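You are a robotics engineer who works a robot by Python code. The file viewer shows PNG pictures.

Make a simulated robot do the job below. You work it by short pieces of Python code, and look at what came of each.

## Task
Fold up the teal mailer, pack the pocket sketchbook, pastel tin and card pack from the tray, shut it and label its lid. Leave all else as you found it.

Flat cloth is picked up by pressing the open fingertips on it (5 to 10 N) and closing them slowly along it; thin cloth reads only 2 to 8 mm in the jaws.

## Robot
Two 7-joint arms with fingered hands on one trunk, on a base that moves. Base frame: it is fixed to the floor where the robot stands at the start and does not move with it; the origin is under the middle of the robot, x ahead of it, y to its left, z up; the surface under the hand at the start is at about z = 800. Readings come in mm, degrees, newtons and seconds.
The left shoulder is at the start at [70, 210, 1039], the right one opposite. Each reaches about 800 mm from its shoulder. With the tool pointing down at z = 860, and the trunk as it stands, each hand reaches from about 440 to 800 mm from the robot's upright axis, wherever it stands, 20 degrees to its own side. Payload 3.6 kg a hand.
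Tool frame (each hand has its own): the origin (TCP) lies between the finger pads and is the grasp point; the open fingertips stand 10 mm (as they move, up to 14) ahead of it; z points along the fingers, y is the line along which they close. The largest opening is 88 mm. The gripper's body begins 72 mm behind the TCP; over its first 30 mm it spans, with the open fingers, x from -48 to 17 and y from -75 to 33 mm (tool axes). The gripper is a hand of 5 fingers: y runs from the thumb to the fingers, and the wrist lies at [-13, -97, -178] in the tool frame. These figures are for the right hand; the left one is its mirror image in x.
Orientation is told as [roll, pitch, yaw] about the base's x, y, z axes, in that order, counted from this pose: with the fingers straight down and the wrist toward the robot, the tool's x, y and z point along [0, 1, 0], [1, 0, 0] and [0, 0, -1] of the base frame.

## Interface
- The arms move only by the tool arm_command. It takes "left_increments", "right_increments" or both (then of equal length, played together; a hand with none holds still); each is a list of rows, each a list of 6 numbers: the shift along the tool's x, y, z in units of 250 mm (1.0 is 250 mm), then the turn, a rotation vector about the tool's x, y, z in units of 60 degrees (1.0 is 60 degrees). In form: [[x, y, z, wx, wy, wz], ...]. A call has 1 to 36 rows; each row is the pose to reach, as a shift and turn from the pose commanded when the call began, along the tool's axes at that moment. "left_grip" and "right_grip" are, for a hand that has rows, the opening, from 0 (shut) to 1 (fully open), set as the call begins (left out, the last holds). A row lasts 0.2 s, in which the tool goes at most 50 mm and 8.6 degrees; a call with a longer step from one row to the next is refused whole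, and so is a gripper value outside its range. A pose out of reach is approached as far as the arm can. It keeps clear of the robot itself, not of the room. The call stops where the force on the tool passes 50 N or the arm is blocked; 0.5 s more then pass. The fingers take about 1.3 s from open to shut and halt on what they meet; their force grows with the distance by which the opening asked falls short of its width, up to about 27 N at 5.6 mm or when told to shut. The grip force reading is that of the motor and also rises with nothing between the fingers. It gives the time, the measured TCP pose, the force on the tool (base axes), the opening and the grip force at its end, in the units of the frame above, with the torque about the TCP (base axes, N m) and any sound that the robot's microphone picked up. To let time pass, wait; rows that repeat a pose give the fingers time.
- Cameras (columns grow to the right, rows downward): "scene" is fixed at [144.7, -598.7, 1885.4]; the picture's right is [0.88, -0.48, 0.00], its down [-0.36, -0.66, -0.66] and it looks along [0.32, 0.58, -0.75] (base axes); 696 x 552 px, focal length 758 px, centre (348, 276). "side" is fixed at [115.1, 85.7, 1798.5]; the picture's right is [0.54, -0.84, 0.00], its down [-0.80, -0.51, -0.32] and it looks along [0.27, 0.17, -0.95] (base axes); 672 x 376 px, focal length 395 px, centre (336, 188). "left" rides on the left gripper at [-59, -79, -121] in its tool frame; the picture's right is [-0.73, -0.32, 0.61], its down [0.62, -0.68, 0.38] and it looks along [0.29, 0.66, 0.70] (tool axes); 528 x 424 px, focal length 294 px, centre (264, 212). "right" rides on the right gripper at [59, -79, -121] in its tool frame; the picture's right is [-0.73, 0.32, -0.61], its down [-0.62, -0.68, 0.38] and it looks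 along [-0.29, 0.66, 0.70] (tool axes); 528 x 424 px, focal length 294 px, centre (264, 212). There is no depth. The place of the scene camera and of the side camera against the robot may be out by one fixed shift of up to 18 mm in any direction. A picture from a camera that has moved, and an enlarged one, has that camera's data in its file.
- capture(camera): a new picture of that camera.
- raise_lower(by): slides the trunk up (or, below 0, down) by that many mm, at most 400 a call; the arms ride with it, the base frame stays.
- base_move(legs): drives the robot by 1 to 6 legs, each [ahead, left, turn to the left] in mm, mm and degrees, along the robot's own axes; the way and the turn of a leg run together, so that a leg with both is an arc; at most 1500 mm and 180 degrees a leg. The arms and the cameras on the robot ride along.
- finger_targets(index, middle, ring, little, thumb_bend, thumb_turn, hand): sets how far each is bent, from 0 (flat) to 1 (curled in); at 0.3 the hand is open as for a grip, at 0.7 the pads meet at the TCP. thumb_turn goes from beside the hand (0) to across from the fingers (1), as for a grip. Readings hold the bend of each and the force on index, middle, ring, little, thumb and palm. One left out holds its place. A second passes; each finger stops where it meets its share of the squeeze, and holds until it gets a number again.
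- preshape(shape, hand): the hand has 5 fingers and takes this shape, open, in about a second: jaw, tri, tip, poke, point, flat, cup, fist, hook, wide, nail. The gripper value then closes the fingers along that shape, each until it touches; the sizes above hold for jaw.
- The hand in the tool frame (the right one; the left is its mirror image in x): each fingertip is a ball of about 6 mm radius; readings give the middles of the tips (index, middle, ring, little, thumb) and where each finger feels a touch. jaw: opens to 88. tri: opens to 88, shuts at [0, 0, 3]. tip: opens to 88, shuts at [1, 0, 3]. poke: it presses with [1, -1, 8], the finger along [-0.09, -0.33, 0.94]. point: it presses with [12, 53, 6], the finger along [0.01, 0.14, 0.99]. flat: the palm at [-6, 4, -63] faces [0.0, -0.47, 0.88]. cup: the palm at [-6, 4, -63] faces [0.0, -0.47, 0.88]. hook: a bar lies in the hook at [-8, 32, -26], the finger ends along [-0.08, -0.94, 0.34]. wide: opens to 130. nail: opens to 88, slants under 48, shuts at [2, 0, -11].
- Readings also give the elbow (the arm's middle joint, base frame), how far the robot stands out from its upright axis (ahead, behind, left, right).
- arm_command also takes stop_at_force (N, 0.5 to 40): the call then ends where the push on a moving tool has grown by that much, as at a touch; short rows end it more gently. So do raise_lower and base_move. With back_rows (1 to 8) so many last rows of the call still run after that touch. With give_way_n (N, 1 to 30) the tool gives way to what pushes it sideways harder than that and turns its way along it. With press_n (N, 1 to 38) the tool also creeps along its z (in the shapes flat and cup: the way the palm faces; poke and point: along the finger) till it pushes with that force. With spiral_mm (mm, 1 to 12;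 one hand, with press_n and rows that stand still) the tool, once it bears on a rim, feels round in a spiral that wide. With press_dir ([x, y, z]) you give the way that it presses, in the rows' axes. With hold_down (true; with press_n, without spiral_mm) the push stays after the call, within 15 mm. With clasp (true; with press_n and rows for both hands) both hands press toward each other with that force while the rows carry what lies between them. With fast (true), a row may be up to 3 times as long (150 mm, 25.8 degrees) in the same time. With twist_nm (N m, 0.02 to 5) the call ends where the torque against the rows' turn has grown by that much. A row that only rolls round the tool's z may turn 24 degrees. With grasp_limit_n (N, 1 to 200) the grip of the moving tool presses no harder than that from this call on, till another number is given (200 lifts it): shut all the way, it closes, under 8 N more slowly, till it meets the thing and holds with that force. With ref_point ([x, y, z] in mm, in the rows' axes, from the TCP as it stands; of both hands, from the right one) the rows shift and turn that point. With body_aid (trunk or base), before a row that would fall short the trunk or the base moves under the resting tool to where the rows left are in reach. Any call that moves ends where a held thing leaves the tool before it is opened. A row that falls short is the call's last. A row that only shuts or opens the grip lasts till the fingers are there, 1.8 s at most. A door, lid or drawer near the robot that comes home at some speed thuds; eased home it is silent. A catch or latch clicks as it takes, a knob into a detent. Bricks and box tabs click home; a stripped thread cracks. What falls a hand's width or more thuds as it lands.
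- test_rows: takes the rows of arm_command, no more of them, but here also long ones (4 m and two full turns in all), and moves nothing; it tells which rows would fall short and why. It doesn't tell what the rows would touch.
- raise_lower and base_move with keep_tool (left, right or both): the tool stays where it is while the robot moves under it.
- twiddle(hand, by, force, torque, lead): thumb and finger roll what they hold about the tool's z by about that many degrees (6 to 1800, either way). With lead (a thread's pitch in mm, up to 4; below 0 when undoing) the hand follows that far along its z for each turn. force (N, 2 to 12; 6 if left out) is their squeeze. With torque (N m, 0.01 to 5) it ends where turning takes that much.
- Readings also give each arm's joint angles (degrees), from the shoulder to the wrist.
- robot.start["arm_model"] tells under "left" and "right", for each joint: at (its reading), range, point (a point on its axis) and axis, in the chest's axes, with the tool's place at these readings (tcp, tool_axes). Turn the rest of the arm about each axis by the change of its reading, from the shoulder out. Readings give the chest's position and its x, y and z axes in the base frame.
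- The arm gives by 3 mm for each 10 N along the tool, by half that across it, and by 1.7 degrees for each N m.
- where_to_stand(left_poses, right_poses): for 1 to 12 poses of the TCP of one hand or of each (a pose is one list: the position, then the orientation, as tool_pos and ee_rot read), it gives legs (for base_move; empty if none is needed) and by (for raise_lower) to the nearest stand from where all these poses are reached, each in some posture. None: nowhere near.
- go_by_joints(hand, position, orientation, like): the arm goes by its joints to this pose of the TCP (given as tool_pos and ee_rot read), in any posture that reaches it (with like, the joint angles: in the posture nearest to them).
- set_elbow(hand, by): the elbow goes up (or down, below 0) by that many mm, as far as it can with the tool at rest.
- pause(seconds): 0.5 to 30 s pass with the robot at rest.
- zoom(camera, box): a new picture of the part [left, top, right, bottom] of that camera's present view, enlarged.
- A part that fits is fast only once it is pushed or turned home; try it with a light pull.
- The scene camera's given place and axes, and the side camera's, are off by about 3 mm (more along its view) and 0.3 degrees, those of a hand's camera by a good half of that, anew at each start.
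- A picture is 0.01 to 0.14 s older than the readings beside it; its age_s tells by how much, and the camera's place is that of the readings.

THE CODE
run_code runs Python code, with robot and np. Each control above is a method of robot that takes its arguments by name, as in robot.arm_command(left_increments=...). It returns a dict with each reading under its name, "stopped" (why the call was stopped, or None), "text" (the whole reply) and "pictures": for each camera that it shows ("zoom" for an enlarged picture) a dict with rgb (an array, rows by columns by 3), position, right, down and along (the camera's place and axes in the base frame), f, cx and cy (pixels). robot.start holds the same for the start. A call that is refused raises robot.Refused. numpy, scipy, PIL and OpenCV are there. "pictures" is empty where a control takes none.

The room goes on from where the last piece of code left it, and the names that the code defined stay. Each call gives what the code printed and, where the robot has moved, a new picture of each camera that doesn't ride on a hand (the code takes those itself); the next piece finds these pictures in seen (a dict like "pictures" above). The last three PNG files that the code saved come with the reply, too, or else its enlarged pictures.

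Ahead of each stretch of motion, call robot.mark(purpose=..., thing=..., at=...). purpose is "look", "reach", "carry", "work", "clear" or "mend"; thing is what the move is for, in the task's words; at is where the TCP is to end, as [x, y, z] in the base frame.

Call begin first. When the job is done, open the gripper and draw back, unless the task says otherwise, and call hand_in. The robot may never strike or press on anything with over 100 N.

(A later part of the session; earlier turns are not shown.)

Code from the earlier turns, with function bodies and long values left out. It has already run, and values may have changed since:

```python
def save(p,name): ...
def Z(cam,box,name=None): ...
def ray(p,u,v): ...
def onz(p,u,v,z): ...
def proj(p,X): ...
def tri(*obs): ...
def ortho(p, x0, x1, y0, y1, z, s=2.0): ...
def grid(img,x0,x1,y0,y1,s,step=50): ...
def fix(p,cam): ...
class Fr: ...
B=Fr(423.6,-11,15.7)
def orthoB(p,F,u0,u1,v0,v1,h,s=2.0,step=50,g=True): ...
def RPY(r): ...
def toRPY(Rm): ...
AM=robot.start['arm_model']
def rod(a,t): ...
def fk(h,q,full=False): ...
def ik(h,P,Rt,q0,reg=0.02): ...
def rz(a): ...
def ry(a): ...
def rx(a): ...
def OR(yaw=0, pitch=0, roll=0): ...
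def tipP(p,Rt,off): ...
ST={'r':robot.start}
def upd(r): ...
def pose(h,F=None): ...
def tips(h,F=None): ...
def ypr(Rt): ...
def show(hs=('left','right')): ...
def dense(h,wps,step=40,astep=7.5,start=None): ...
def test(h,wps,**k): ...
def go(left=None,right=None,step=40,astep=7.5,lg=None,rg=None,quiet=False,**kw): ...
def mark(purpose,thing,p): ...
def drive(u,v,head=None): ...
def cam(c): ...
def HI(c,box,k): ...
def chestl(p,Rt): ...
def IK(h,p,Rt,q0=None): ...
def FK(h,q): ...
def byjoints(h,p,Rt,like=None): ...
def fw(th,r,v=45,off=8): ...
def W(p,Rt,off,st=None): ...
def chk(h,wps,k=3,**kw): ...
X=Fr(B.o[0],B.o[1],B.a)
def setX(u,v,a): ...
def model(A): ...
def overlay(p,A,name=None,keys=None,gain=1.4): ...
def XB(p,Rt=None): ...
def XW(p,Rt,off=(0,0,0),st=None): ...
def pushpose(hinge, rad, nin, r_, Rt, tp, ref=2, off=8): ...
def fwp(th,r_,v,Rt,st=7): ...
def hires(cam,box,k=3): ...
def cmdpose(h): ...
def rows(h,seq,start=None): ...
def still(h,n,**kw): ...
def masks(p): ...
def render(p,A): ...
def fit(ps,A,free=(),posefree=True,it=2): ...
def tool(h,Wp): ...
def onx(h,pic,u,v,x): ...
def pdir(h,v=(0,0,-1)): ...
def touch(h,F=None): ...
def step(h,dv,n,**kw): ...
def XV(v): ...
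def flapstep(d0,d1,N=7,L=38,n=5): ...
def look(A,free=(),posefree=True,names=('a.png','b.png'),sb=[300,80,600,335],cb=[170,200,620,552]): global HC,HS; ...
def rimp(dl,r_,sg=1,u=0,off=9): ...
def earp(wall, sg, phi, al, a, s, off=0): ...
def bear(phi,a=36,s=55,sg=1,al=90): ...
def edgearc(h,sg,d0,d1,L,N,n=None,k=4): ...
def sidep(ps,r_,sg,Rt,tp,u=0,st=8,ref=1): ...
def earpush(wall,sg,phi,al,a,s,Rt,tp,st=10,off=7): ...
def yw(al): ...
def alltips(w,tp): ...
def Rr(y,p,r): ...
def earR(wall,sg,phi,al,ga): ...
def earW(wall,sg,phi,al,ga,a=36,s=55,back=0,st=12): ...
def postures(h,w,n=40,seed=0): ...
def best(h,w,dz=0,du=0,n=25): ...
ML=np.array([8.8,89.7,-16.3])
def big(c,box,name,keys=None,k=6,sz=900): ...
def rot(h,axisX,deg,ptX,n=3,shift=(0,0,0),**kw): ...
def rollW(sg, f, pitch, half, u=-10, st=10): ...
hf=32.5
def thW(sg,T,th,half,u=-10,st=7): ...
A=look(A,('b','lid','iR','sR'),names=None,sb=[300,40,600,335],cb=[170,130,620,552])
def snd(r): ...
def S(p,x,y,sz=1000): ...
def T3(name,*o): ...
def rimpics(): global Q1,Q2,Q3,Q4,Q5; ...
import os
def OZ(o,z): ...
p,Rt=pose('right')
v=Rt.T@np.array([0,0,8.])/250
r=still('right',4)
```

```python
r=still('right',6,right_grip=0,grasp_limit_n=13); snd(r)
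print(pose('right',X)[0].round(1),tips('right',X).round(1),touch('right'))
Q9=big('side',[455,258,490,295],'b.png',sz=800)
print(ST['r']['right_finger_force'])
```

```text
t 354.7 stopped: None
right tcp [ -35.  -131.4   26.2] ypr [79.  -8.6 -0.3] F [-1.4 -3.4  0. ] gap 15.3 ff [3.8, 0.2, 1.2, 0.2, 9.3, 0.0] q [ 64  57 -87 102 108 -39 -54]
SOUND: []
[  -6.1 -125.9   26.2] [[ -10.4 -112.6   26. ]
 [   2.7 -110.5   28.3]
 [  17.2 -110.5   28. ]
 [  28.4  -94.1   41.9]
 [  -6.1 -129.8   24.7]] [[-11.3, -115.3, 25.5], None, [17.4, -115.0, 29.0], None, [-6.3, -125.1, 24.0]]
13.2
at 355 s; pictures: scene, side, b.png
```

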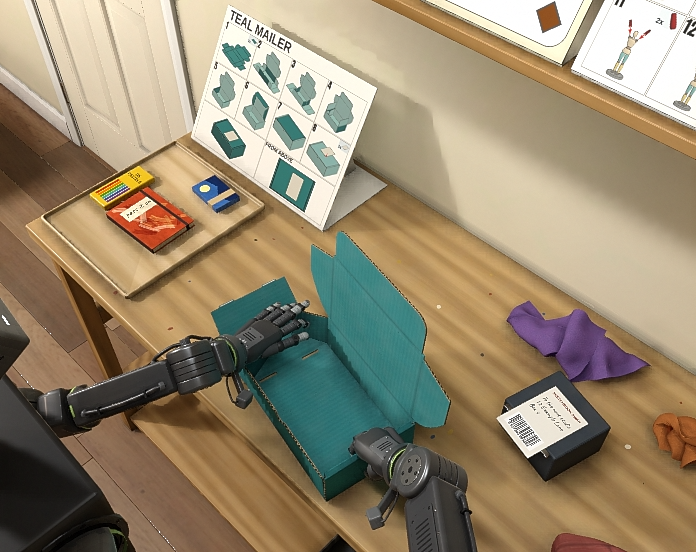

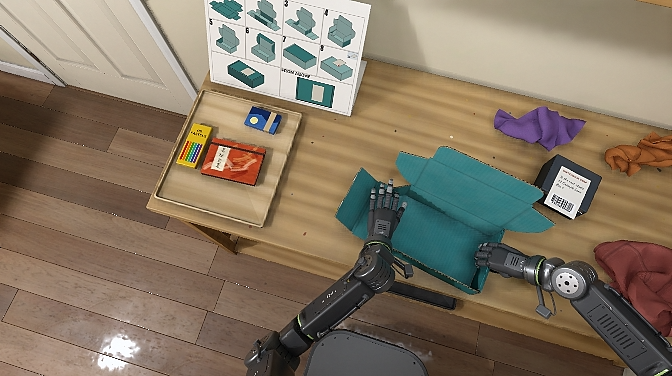

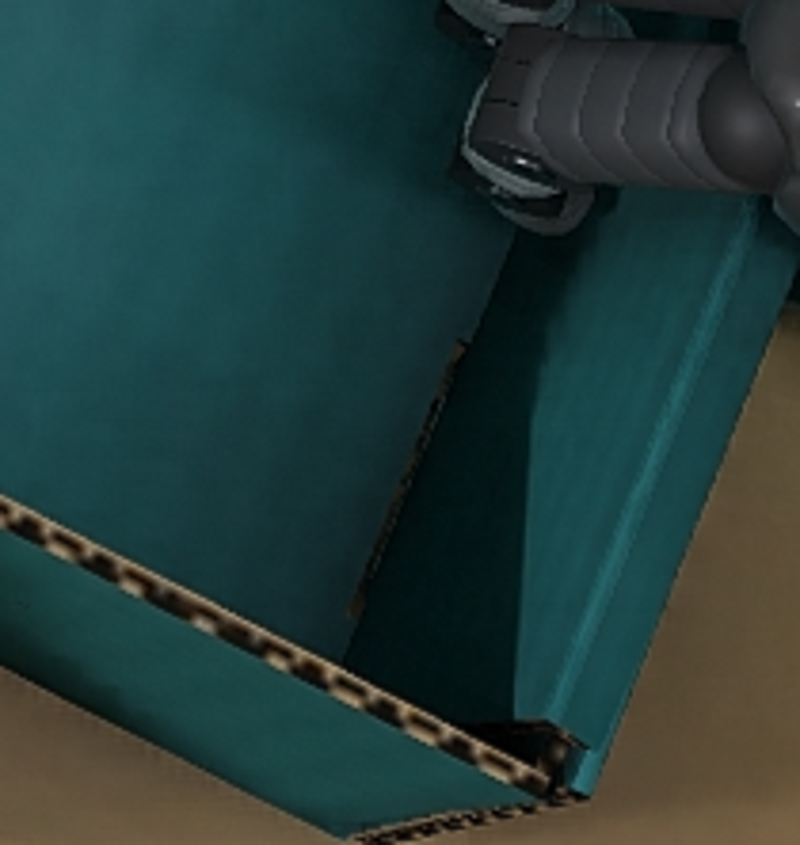

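```python
r=still('right',10,press_n=22,press_dir=pdir('right')); snd(r)
print(pose('right',X)[0].round(1),tips('right',X).round(1),touch('right'))
Q9=big('side',[455,258,490,295],'b.png',sz=800)
rimpics()
for n in ('t2','t3','t4','t5'): os.remove(n+'.png')
print(ST['r']['text'][-900:])
```

```text
t 357.4 stopped: None
right tcp [ -34.6 -131.8   20.6] ypr [79.4 -8.7 -1.1] F [-3.3 -7.5 19.9] gap 16.9 ff [3.7, 0.1, 0.9, 7.0, 16.2, 0.0] q [ 62  57 -87 101 108 -39 -55]
SOUND: []
[  -5.6 -126.1   20.6] [[ -10.  -112.8   20.3]
 [   3.1 -110.7   22.8]
 [  17.6 -110.6   22.8]
 [  29.9  -98.8   35.8]
 [  -6.8 -128.8   20.3]] [[-11.2, -115.4, 20.8], None, [17.0, -116.5, 23.6], [33.4, -116.5, 78.8], [-6.4, -125.1, 19.8]]
1.2, -8.1, 19.9]
right_mean force: [-1.6, -7.78, 16.77]
right_wrist_torque: [-0.11, -0.3, 0.15]
right_finger_gap: 16.9
right_finger_force: 13.2
right_shape: jaw
right_bend: [0.64, 0.63, 0.63, 0.51, 0.76, 1.0]
right_finger forces: [3.7, 0.1, 0.9, 7.0, 16.2, 0.0]
right_fingertips: [[4.3, 13.1, 2.2], [-8.8, 15.5, 0.3], [-23.3, 15.4, 0.6], [-36.0, 29.0, -10.2], [1.2, -2.7, -0.1]]
right_touch: [[5.5, 10.6, 1.3], -, [-22.7, 9.7, -1.1], [-40.2, 18.0, -55.4], [0.8, 0.9, 0.9]]
right_joint angles: [62.5, 56.9, -86.9, 101.1, 107.8, -38.6, -54.9]
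right_elbow: [296.2, -497.4, 1070.2]
right joints allow a turn about the tool's z of: [10.0, -140.0]
trunk travel left (down, up): [-695.0, 245.0]
robot x, y, heading: [-54.5, -130.0, 16.1]
stands out: [598.0, 267.0, 336.0, 520.0]
chest position: [-61.2, -130.6, 1158.3]
chest axes: [[0.962, 0.2732, 0.0036], [-0.2732, 0.962, 0.0012], [-0.0031, -0.0021, 1.0]]
at 357 s; pictures: scene, side, b.png, a.png
```

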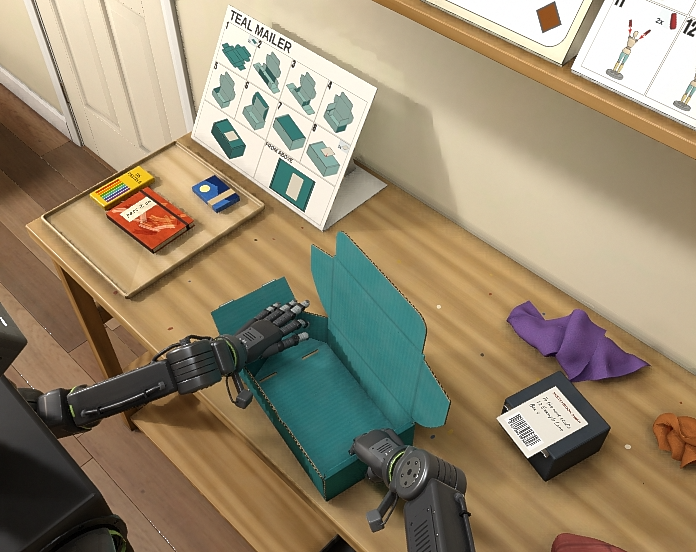

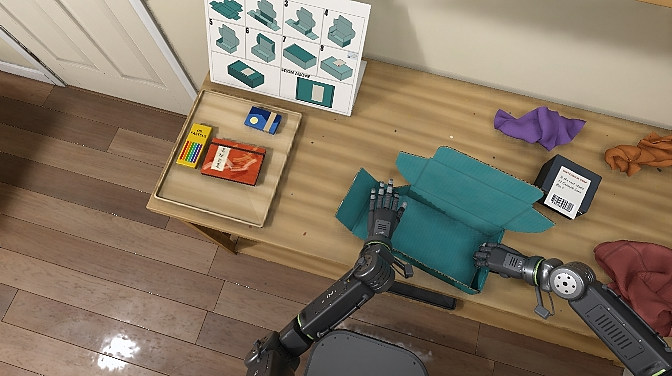

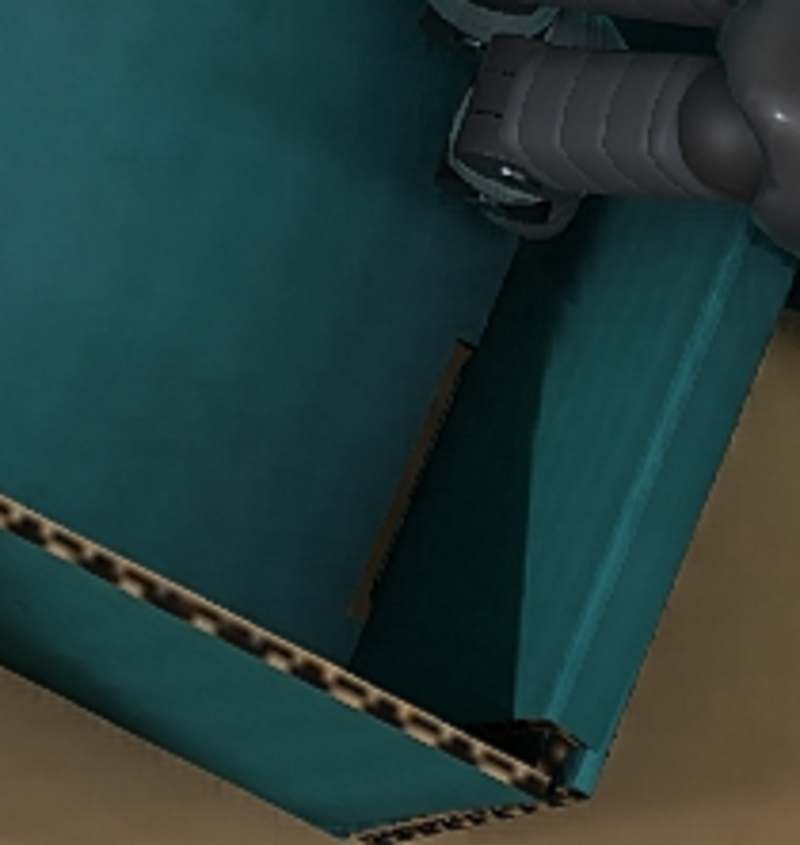

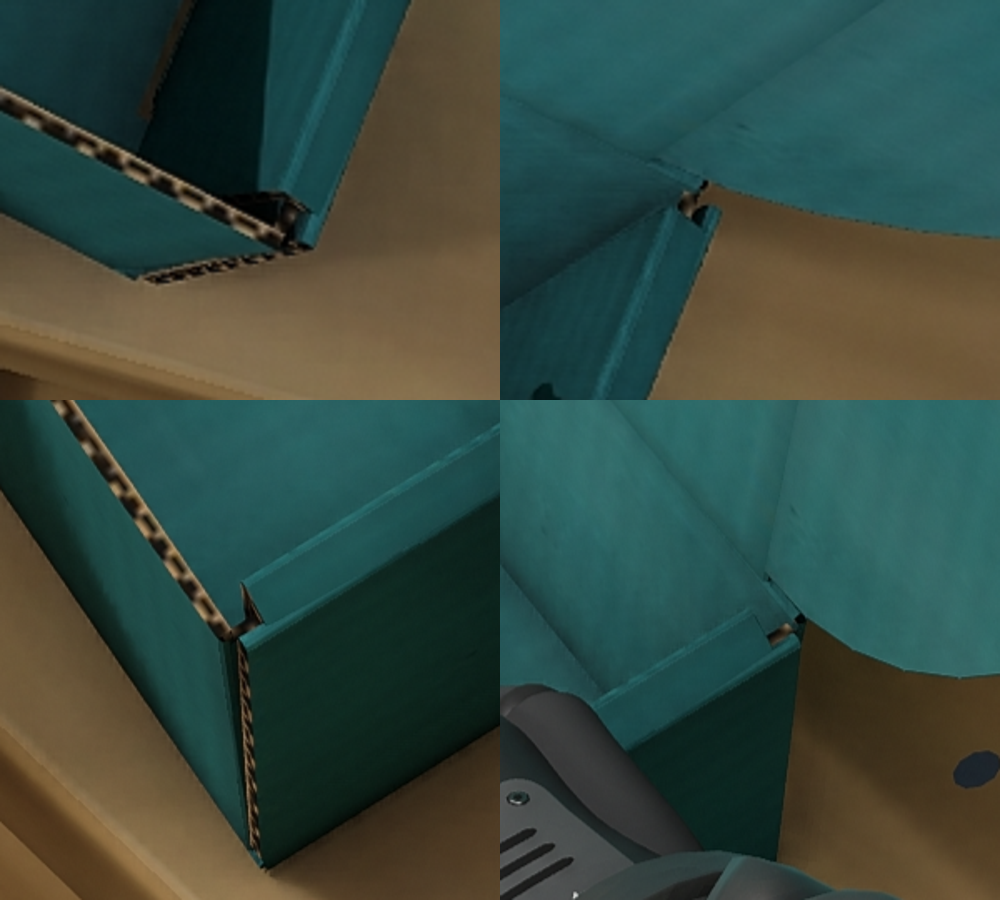

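```python
r=still('right',10,press_n=36,press_dir=pdir('right'),grasp_limit_n=8); snd(r)
print(pose('right',X)[0].round(1),tips('right',X).round(1),touch('right'))
Q9=big('side',[455,258,490,295],'b.png',sz=800)
rimpics()
for n in ('t2','t3','t4','t5'): os.remove(n+'.png')
print(ST['r']['right_finger_force'],ST['r']['right_touch'])
```

```text
t 360.1 stopped: None
  ! heard: click, click
right tcp [ -33.2 -129.9   12.4] ypr [79.8 -8.5 -2. ] F [-2.5 -2.7 37.8] gap 14.8 ff [0.4, 0.0, 0.0, 15.6, 11.3, 13.7] q [ 61  56 -87 100 108 -38 -56]
SOUND: ['heard: click, click']
[  -4.6 -124.    12.4] [[  -9.6 -110.9   12.3]
 [   3.2 -106.8   13.6]
 [  18.  -109.5   15.4]
 [  29.9  -96.7   27.8]
 [  -5.8 -129.6    8.9]] [[-9.6, -115.5, 11.8], None, None, [32.6, -116.0, 76.0], [-5.8, -125.9, 9.6]]
8.4 [[4.9, 8.4, 1.7], None, None, [-39.5, 16.7, -60.5], [1.3, -2.3, 2.4]]
at 360 s; pictures: scene, side, b.png, a.png
```

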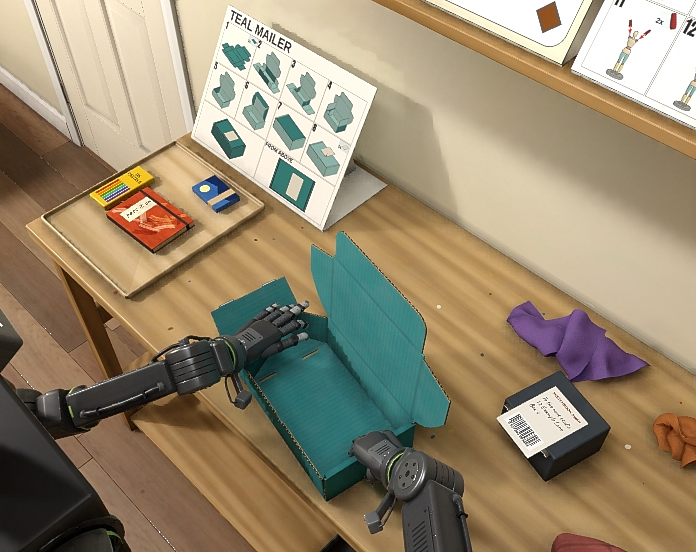

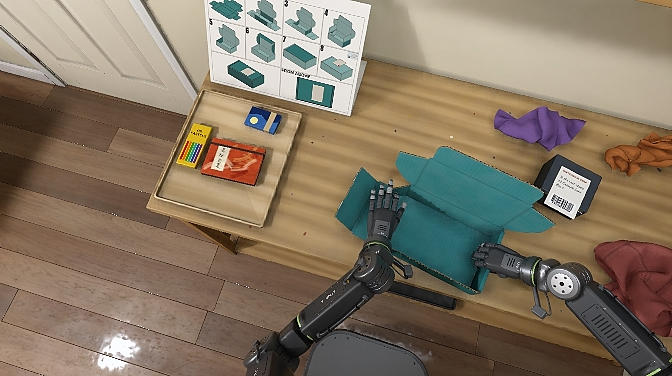

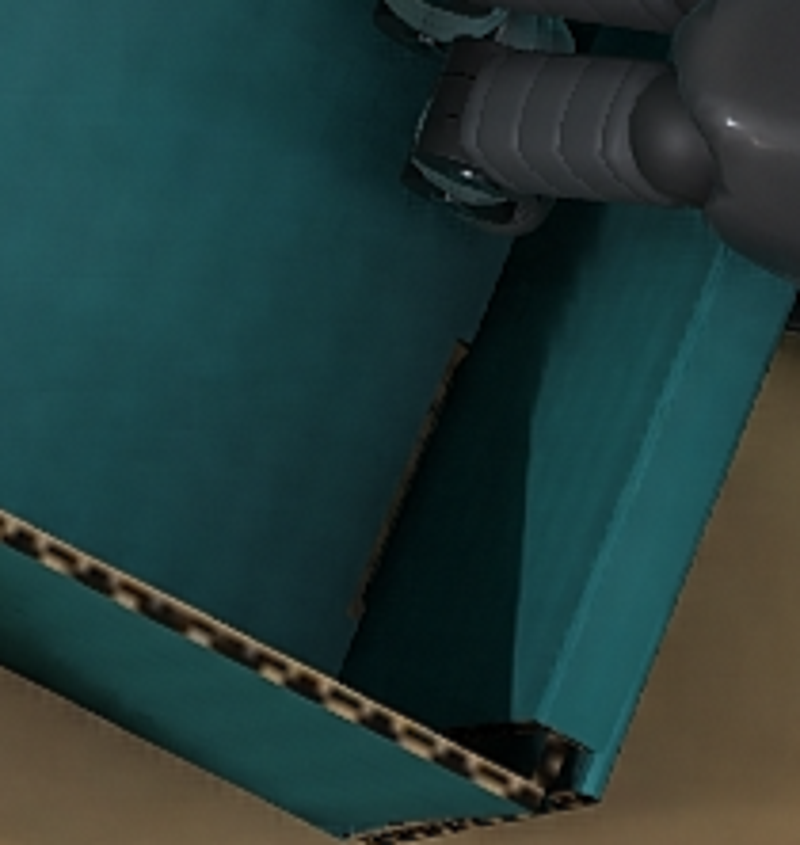

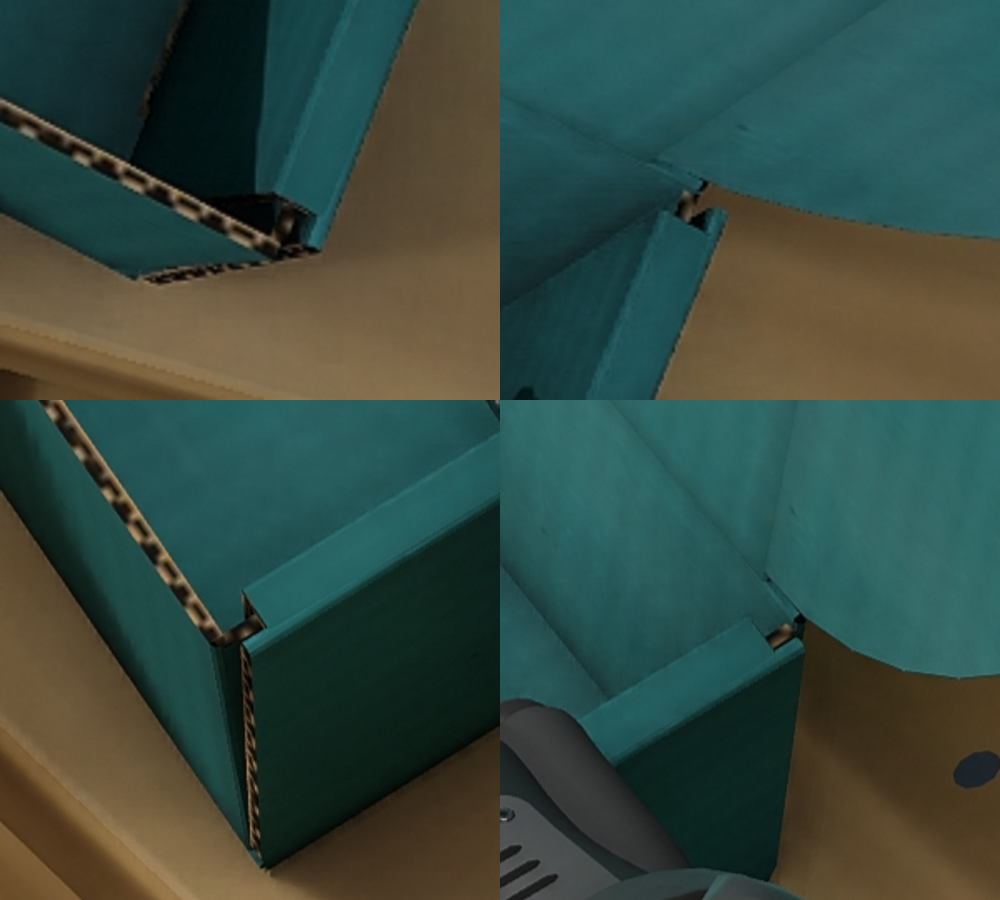

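```python
p,Rt=pose('right'); pl,Rl=pose('left')
wr=[(p+[0,0,14],Rt,7),(p+[0,0,100],Rt,25),XB([-5,-60,130],OR(88,-12))+(25,)]
wl=[(pl,Rl),(pl+[0,0,12],Rl,6),(pl+[0,0,55],Rl,22),XB([-15,200,95],OR(-15,-28))+(30,),XB([-15,255,105],OR(-42,-30))+(30,)]
test('left',wl); test('right',wr)
postures('left',XW([0,300,12],OR(-80,4),ML))
```

```text
left 14 every row is in reach
left fingertips at the last pose, as now bent (base frame): [[420.0, 193.0, 943.0], [444.0, 196.0, 968.0], [448.0, 218.0, 955.0], [445.0, 245.0, 960.0], [381.0, 192.0, 957.0]]
right 9 every row is in reach
right fingertips at the last pose, as now bent (base frame): [[419.0, -68.0, 926.0], [433.0, -64.0, 927.0], [447.0, -67.0, 927.0], [460.0, -55.0, 940.0], [424.0, -87.0, 922.0]]
[-223.0, 424.0, 255.0] [61.0, 45.0, -67.0, 46.0, 107.0, -81.0, -99.0]
[-215.0, 428.0, 280.0] [70.0, 46.0, -89.0, 46.0, -57.0, 75.0, 78.0]
[-210.0, 426.0, 294.0] [75.0, 46.0, -101.0, 45.0, -47.0, 72.0, 76.0]
[-196.0, 417.0, 321.0] [85.0, 43.0, -127.0, 46.0, -26.0, 67.0, 69.0]
[-138.0, 302.0, 334.0] [89.0, 11.0, 141.0, 46.0, 72.0, 81.0, 36.0]
at 360 s; pictures: scene, side
```

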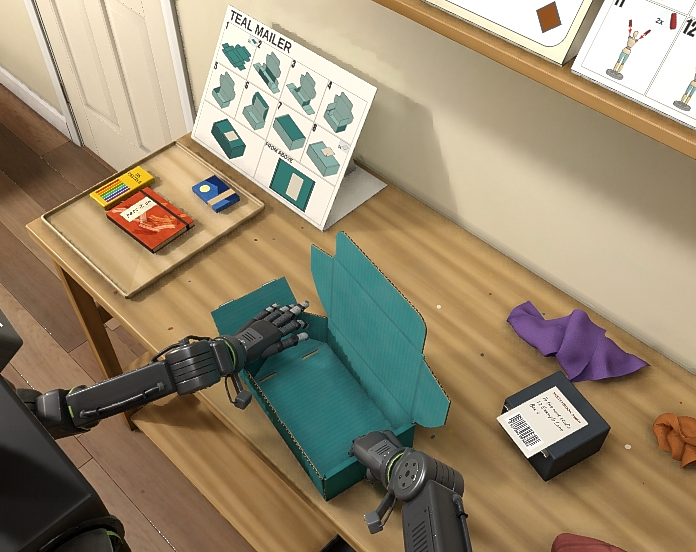

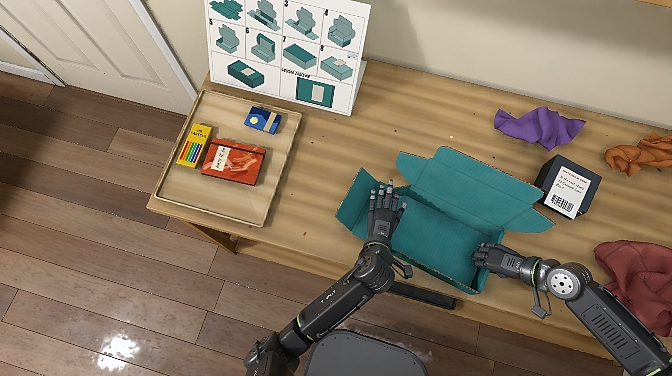

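```python
mark('clear','teal mailer right wall',wr[-1][0])
r=go(right=wr[:2],rg=0.36); snd(r)
pl,Rl=pose('left')
wl=[(pl+[0,0,12],Rl,6),(pl+[0,0,55],Rl,22),XB([-15,200,95],OR(-15,-28))+(30,),XB([-15,255,105],OR(-42,-30))+(30,)]
mark('reach','teal mailer left side panel',wl[-1][0])
r=go(left=wl,right=[wr[2][:2]+(10,)]); snd(r)
P1s=big('side',[340,150,520,305],'a.png',k=3,sz=1100)
P1c=big('scene',[200,260,440,510],'b.png',k=3,sz=1000)
```

```text
t 363.0 stopped: None
right tcp [ -32.  -131.3  106.5] ypr [79.  -8.7 -0.2] F [-0.4 -0.7 -0.5] gap 31.1 ff [0.0, 0.0, 0.0, 0.0, 0.0, 0.1] q [ 72  61 -84 108 109 -47 -46]
SOUND: []
t 367.2 stopped: None
left tcp [ 26.7 245.3 102.6] ypr [-53.5 -30.5   1.8] F [ 0.6 -0.7 -0.5] gap 26.6 ff [0.0, 0.0, 0.0, 0.0, 0.1, 0.0] q [ 26  65 -38 103 116 -31 -57]
right tcp [-21.4 -67.9 130.4] ypr [ 77.  -12.    0.2] F [-1.1  0.3 -0.4] gap 31.1 ff [0.0, 0.0, 0.0, 0.1, 0.1, 0.1] q [ 74  54 -84 110 103 -43 -32]
SOUND: []
at 367 s; pictures: scene, side, a.png, b.png
```

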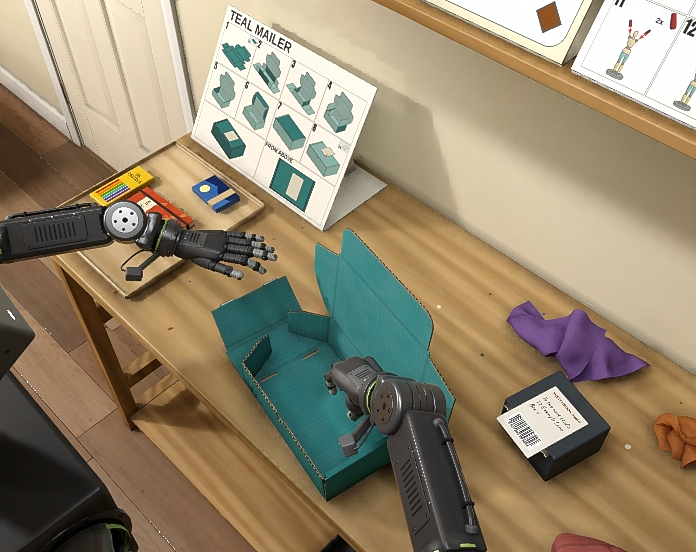

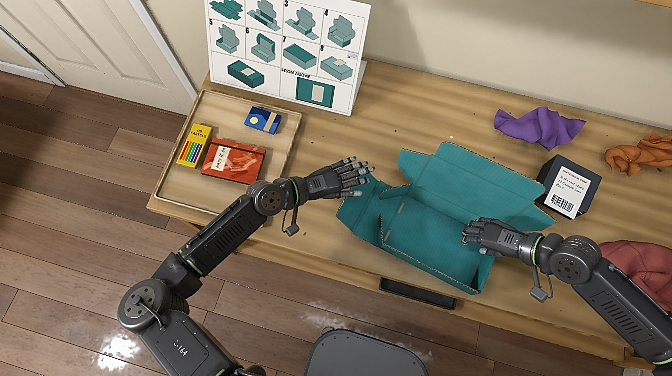

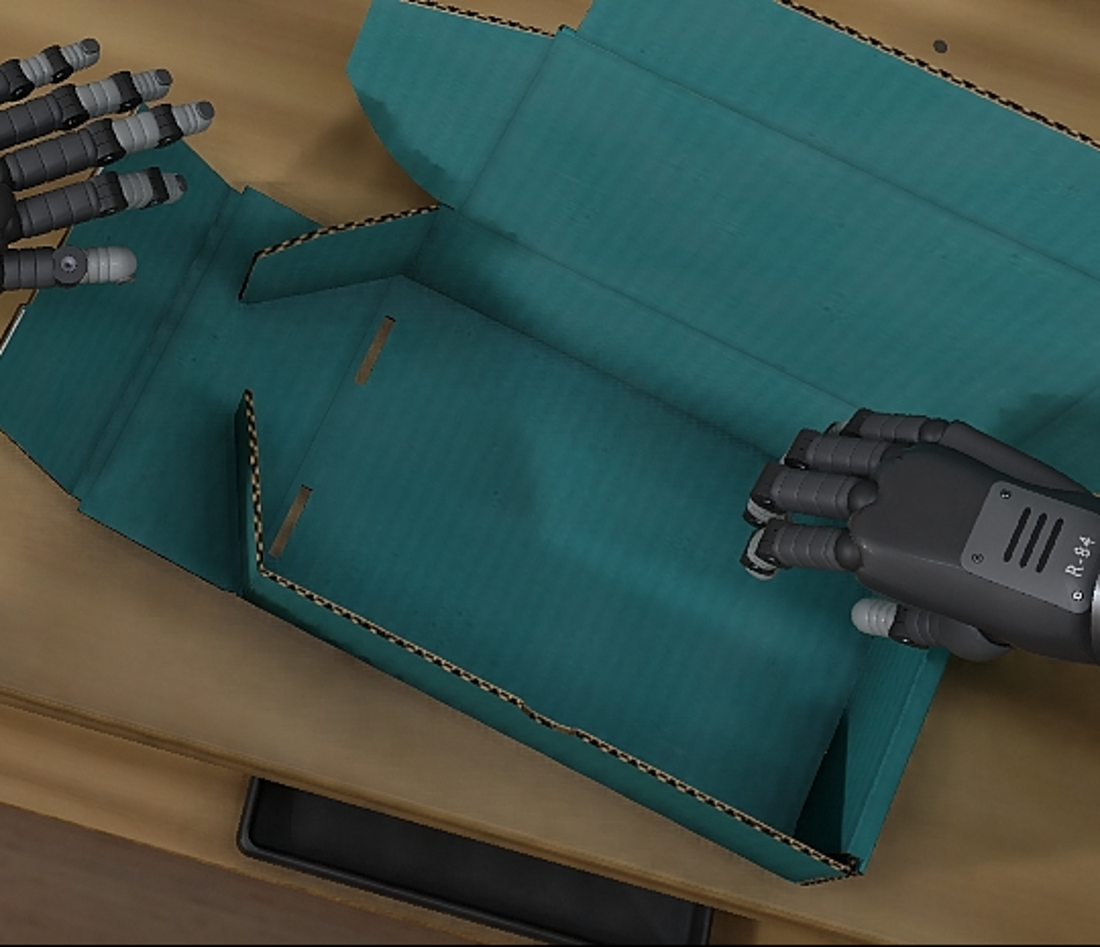

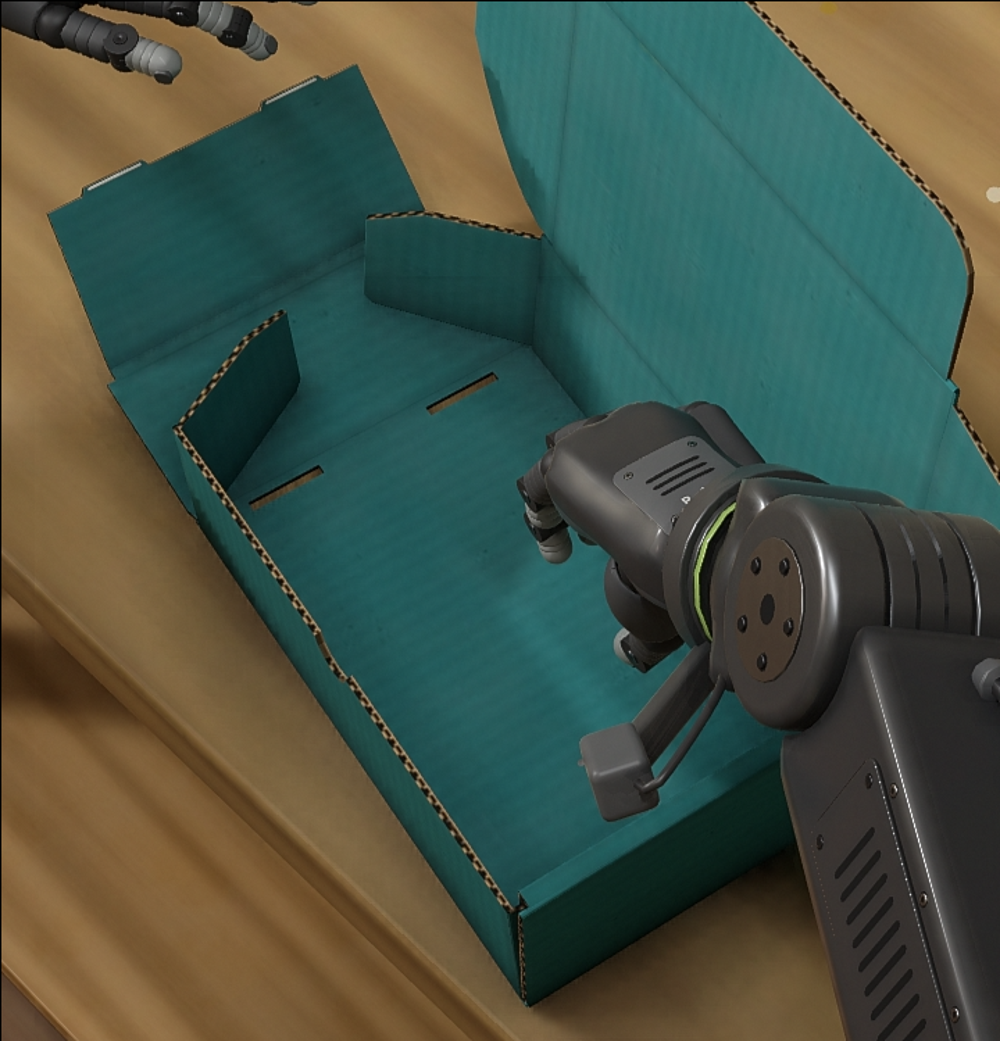

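```python
A.update(f=87.5,b=86,fL=58,bL=45,sL=5,iL=42,sR=90,iR=180,fR=90,bR=90)
A=look(A,['fL','bL','sL','iL','b','lid'],True,('a.png','b.png'),sb=[300,40,600,335],cb=[170,130,620,552])
print({k:round(float(v),1) for k,v in A.items()},X.uva)
T3('front ear tip top',S(P1s,247,391,1100),S(P1c,285,312)); T3('back ear tip top',S(P1s,258,254,1100),S(P1c,368,217))
T3('front corner',S(P1s,260,572,1100),S(P1c,176,430)); T3('back corner',S(P1s,440,207,1100),S(P1c,541,236))
T3('outer front',S(P1s,78,512,1100),S(P1c,108,386))
```

```text
uva [ -4.8 -10.9 -11.1] {'f': 87.5, 'lL': 1.9, 'bL': 46.3, 'iL': 46.5, 'sL': 2.4, 'fL': 62.8, 'b': 85.6, 'lid': -0.8, 'fR': 90.0, 'bR': 90.0, 'iR': 180.0, 'sR': 90.0} 16009
{'f': 87.5, 'lL': 1.9, 'bL': 46.3, 'iL': 46.5, 'sL': 2.4, 'fL': 62.8, 'b': 85.6, 'lid': -0.8, 'fR': 90.0, 'bR': 90.0, 'iR': 180.0, 'sR': 90.0} (np.float64(-4.80272232593794), np.float64(-10.868379324510396), np.float64(-11.130321746022798))
front ear tip top [-15.5 157.8  55.4] [0. 0.]
back ear tip top [ 36.8 179.   59.3] [0.8 0.8]
front corner [-82.9 121.4  69.9] [0.1 0.1]
back corner [ 85.  121.8  73.5] [0.4 0.4]
outer front [-81.3 198.6   6.6] [0. 0.]
at 367 s; pictures: a.png, b.png
```

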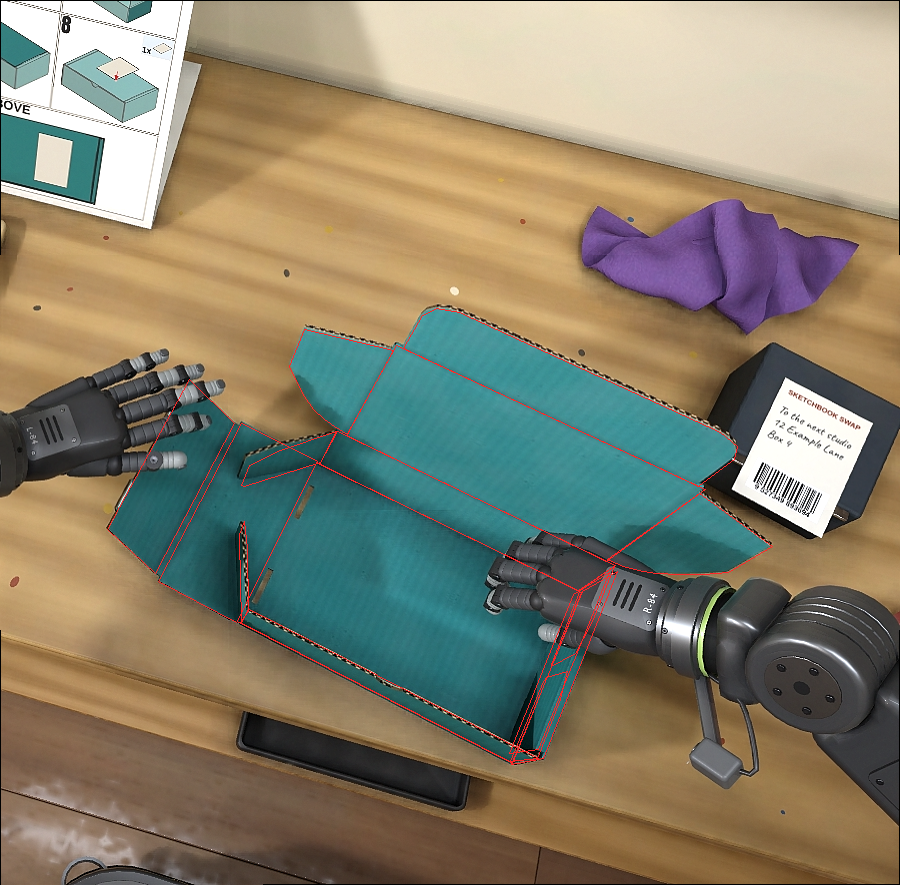

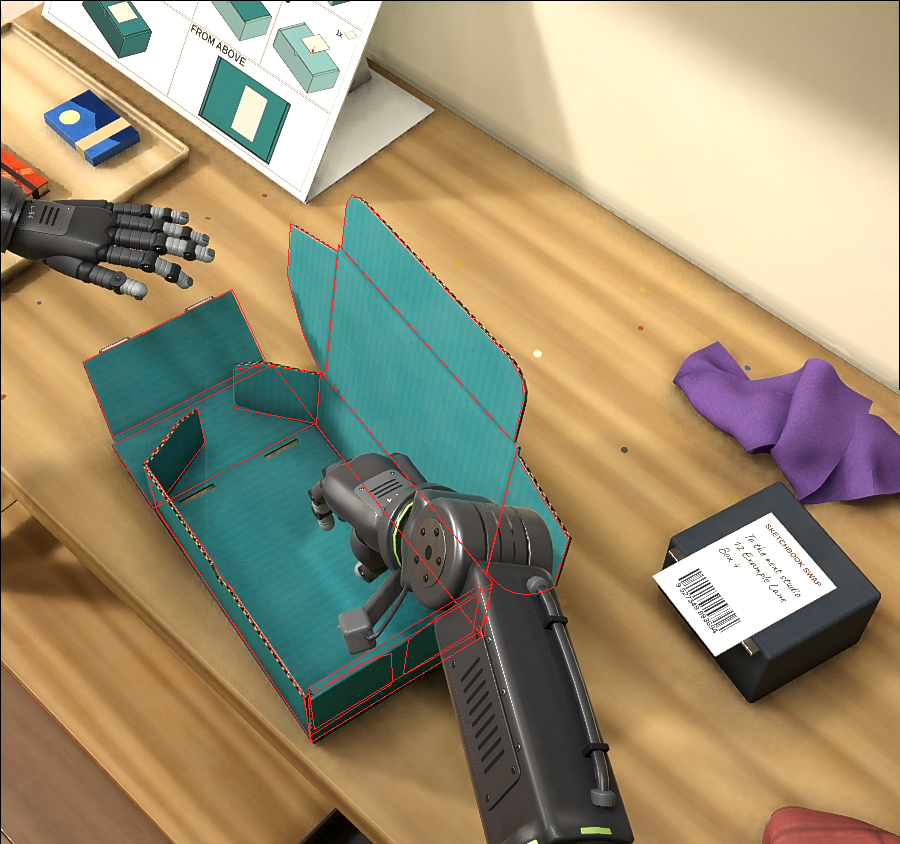

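```python
print(AM['left']['range'],AM['right']['range'])
def pinW(so,ab,d=58,u=0,yaw=-90,st=8):
    # left pinch on the inner side wall: outer wall angle so, inner wall's absolute angle ab
    a,b=np.radians([so,ab]); m=(a+b)/2
    p=np.array([u,124+74.5*np.cos(a)+6*np.cos(m)+(d-6)*np.cos(b),2+74.5*np.sin(a)+6*np.sin(m)+(d-6)*np.sin(b)])
    return XW(p,OR(yaw,ab-90),(0,0,3),st=st)
KL=dict(pin0=pinW(3,49),pin1=pinW(45,70),pin2=pinW(85,100),roll0=rollW(1,(200,95),-28,hf),roll1=rollW(1,(84,95),-34,hf),press=XB([-5,124,12],OR(-90,-8.5)))
KR=dict(ear0=XB([10,140,30],OR(78,-15)),ear1=XB([-10,121,30],OR(88,-15)),hold=XB([0,-20,10],OR(45,-15)))
TR=dict(book=(np.array([55,570,15.]),OR(0,0)),tin=(np.array([70,690,15.]),OR(-80,0)),card=(np.array([195,535,15.]),OR(0,0)))
for du,dv,dz in ((0,0,0),(40,0,0),(40,50,0),(40,90,0),(50,70,-40)):
    print('--',du,dv,dz)
    for h,K in (('left',KL),('right',KR),('left',TR)):
        q=np.array([61,45,-67,60,107,-70,-90.]) if h=='left' else None
        for n,w in K.items():
            q,e,a=IK(h,w[0]-[du,dv,dz],w[1],q); print('  ',n,q.round().astype(int),round(e,1),round(a,1))
```

```text
[[-66.0, 170.0], [-23.0, 147.0], [-147.0, 147.0], [2.0, 144.0], [-164.0, 164.0], [-81.0, 81.0], [-172.0, 172.0]] [[-66.0, 170.0], [-23.0, 147.0], [-147.0, 147.0], [2.0, 144.0], [-164.0, 164.0], [-81.0, 81.0], [-172.0, 172.0]]
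-- 0 0 0
   pin0 [  66   42  -91   50  164  -81 -115] 12.3 6.3
   pin1 [ 79  45 -94  69 146 -72 -94] 0.0 0.0
   pin2 [  97   34 -106   86  120  -62  -58] 0.0 0.0
   roll0 [  71   44  -87   58  150  -80 -104] 0.0 0.0
   roll1 [ 63  40 -79  72 147 -67 -96] 0.0 0.0
   press [ 69  36 -91  74 125 -58 -82] 0.0 0.0
   ear0 [ 62  17 -84  82  68 -32  -4] 0.0 0.0
   ear1 [ 61  20 -82  84  82 -35 -25] 0.0 0.0
   hold [ 25  34 -50 113  20 -53  27] 0.0 0.0
   book [ 54  68 -69  58  97 -37 -19] 0.0 0.0
   tin [  69   52  -74   11  117  -75 -127] 83.2 23.3
   card [ 69  35 -67  11  98 -38 -37] 23.7 5.1
-- 40 0 0
   pin0 [  64   47  -91   58  164  -81 -115] 5.2 2.8
   pin1 [ 78  52 -92  82 143 -67 -90] 0.0 0.0
   pin2 [  96   39 -104   98  114  -61  -50] 0.0 0.0
   roll0 [  67   53  -84   73  148  -75 -101] 0.0 0.0
   roll1 [ 59  46 -77  84 144 -61 -93] 0.0 0.0
   press [ 67  42 -90  87 119 -54 -76] 0.0 0.0
   ear0 [ 56  20 -79  92  55 -38   4] 0.0 0.0
   ear1 [ 56  24 -80  94  70 -37 -14] 0.0 0.0
   hold [ 21  37 -52 121  14 -55  32] 0.0 0.0
   book [ 51  76 -72  70  98 -32 -14] 0.0 0.0
   tin [  68   54  -77   11  121  -79 -129] 69.8 19.9
   card [ 70  37 -76  11 109 -42 -41] 3.1 0.7
-- 40 50 0
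   pin0 [  56   42  -75   59  153  -81 -108] 0.0 0.0
   pin1 [ 70  47 -81  85 134 -65 -81] 0.0 0.0
   pin2 [ 91  32 -97  95 108 -63 -43] 0.0 0.0
   roll0 [ 61  49 -75  78 141 -70 -93] 0.0 0.0
   roll1 [ 56  40 -72  85 137 -58 -87] 0.0 0.0
   press [ 65  36 -86  86 113 -53 -69] 0.0 0.0
   ear0 [ 56  29 -79  97  60 -35   0] 0.0 0.0
   ear1 [ 56  32 -79  99  76 -36 -20] 0.0 0.0
   hold [ 17  45 -46 123  21 -49  28] 0.0 0.0
   book [ 46  77 -67  81  80 -32   6] 0.0 0.0
   tin [  71   52 -100   11  142  -81 -128] 50.8 14.7
   card [  82   46 -119   41  127  -28  -19] 0.0 0.0
-- 40 90 0
   pin0 [  50   37  -62   62  142  -79 -101] 0.0 0.0
   pin1 [ 64  42 -71  86 124 -65 -73] 0.0 0.0
   pin2 [ 87  26 -91  92 103 -66 -39] 0.0 0.0
   roll0 [ 57  45 -69  80 134 -68 -87] 0.0 0.0
   roll1 [ 53  34 -69  85 130 -56 -82] 0.0 0.0
   press [ 63  30 -83  84 108 -53 -64] 0.0 0.0
   ear0 [ 57  35 -81 100  66 -33  -4] 0.0 0.0
   ear1 [ 56  38 -80 101  83 -35 -26] 0.0 0.0
   hold [ 13  51 -42 123  27 -44  25] 0.0 0.0
   book [ 40  76 -60  89  68 -35  19] 0.0 0.0
   tin [  75   50 -124   13  164  -81 -127] 35.7 11.0
   card [  94   41 -146   52  143  -17  -14] 0.1 0.0
-- 50 70 -40
   pin0 [ 50  44 -60  71 143 -78 -96] 0.0 0.0
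   pin1 [ 67  47 -70  91 127 -67 -70] 0.0 0.0
   pin2 [ 92  30 -91  97 108 -68 -37] 0.0 0.0
   roll0 [ 62  51 -72  86 138 -68 -85] 0.0 0.0
   roll1 [ 58  40 -70  92 133 -55 -78] 0.0 0.0
   press [ 67  36 -84  92 110 -54 -60] 0.0 0.0
   ear0 [ 60  34 -79 105  62 -38   4] 0.0 0.0
   ear1 [ 60  37 -79 107  77 -39 -16] 0.0 0.0
   hold [ 25  55 -52 130  24 -50  37] 0.0 0.0
   book [ 50  82 -67  91  75 -36  14] 0.0 0.0
   tin [  84   54 -131   20  164  -81 -126] 33.4 11.8
   card [ 101   46 -146   57  135  -20  -11] 0.1 0.0
at 367 s; pictures: none, as the robot has not moved
```

```python
x,y,a=ST['r']['robot x, y, heading']; c=B.l([x,y,800]); print(c.round(1))
leg=drive(c[0]+40,c[1]+70,16.1); print(np.round(leg,1))
w=pinW(3,49); mark('reach','teal mailer left side panel',w[0])
r=upd(robot.base_move(legs=[leg],keep_tool='right')); show()
r=upd(robot.preshape(shape='jaw',hand='left')); show(('left',))
x,y,a=ST['r']['robot x, y, heading']; print(B.l([x,y,800]).round(1),a)
Pa=big('side',[325,150,405,250],'a.png',k=6,sz=800)
Pb=big('scene',[200,265,320,375],'b.png',k=5,sz=1000)
```

```text
[-492.9   13.8    0. ]
[40.5 69.7  0. ]
t 369.8 stopped: None
left tcp [ 67.  313.3 101.9] ypr [-53.5 -30.5   1.8] F [ 0.2  0.7 -0.2] gap 26.6 ff [0.1, 0.0, 0.0, 0.1, 0.0, 0.0] q [ 26  65 -38 103 116 -31 -57]
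right tcp [-21.9 -67.1 130.3] ypr [ 77.  -12.1   0.2] F [ 0.2  0.6 -0.6] gap 31.1 ff [0.0, 0.1, 0.0, 0.0, 0.0, 0.0] q [ 70  68 -80 117 110 -44 -43]
t 370.7 stopped: None
left tcp [ 66.9 313.2 102. ] ypr [-53.5 -30.5   1.8] F [-0.8  0.4 -0.6] gap 81.7 ff [0.1, 0.0, 0.0, 0.0, 0.1, 0.0] q [ 26  65 -38 103 116 -31 -57]
[-453.4   82.3    0. ] 15.8
at 371 s; pictures: scene, side, a.png, b.png
```

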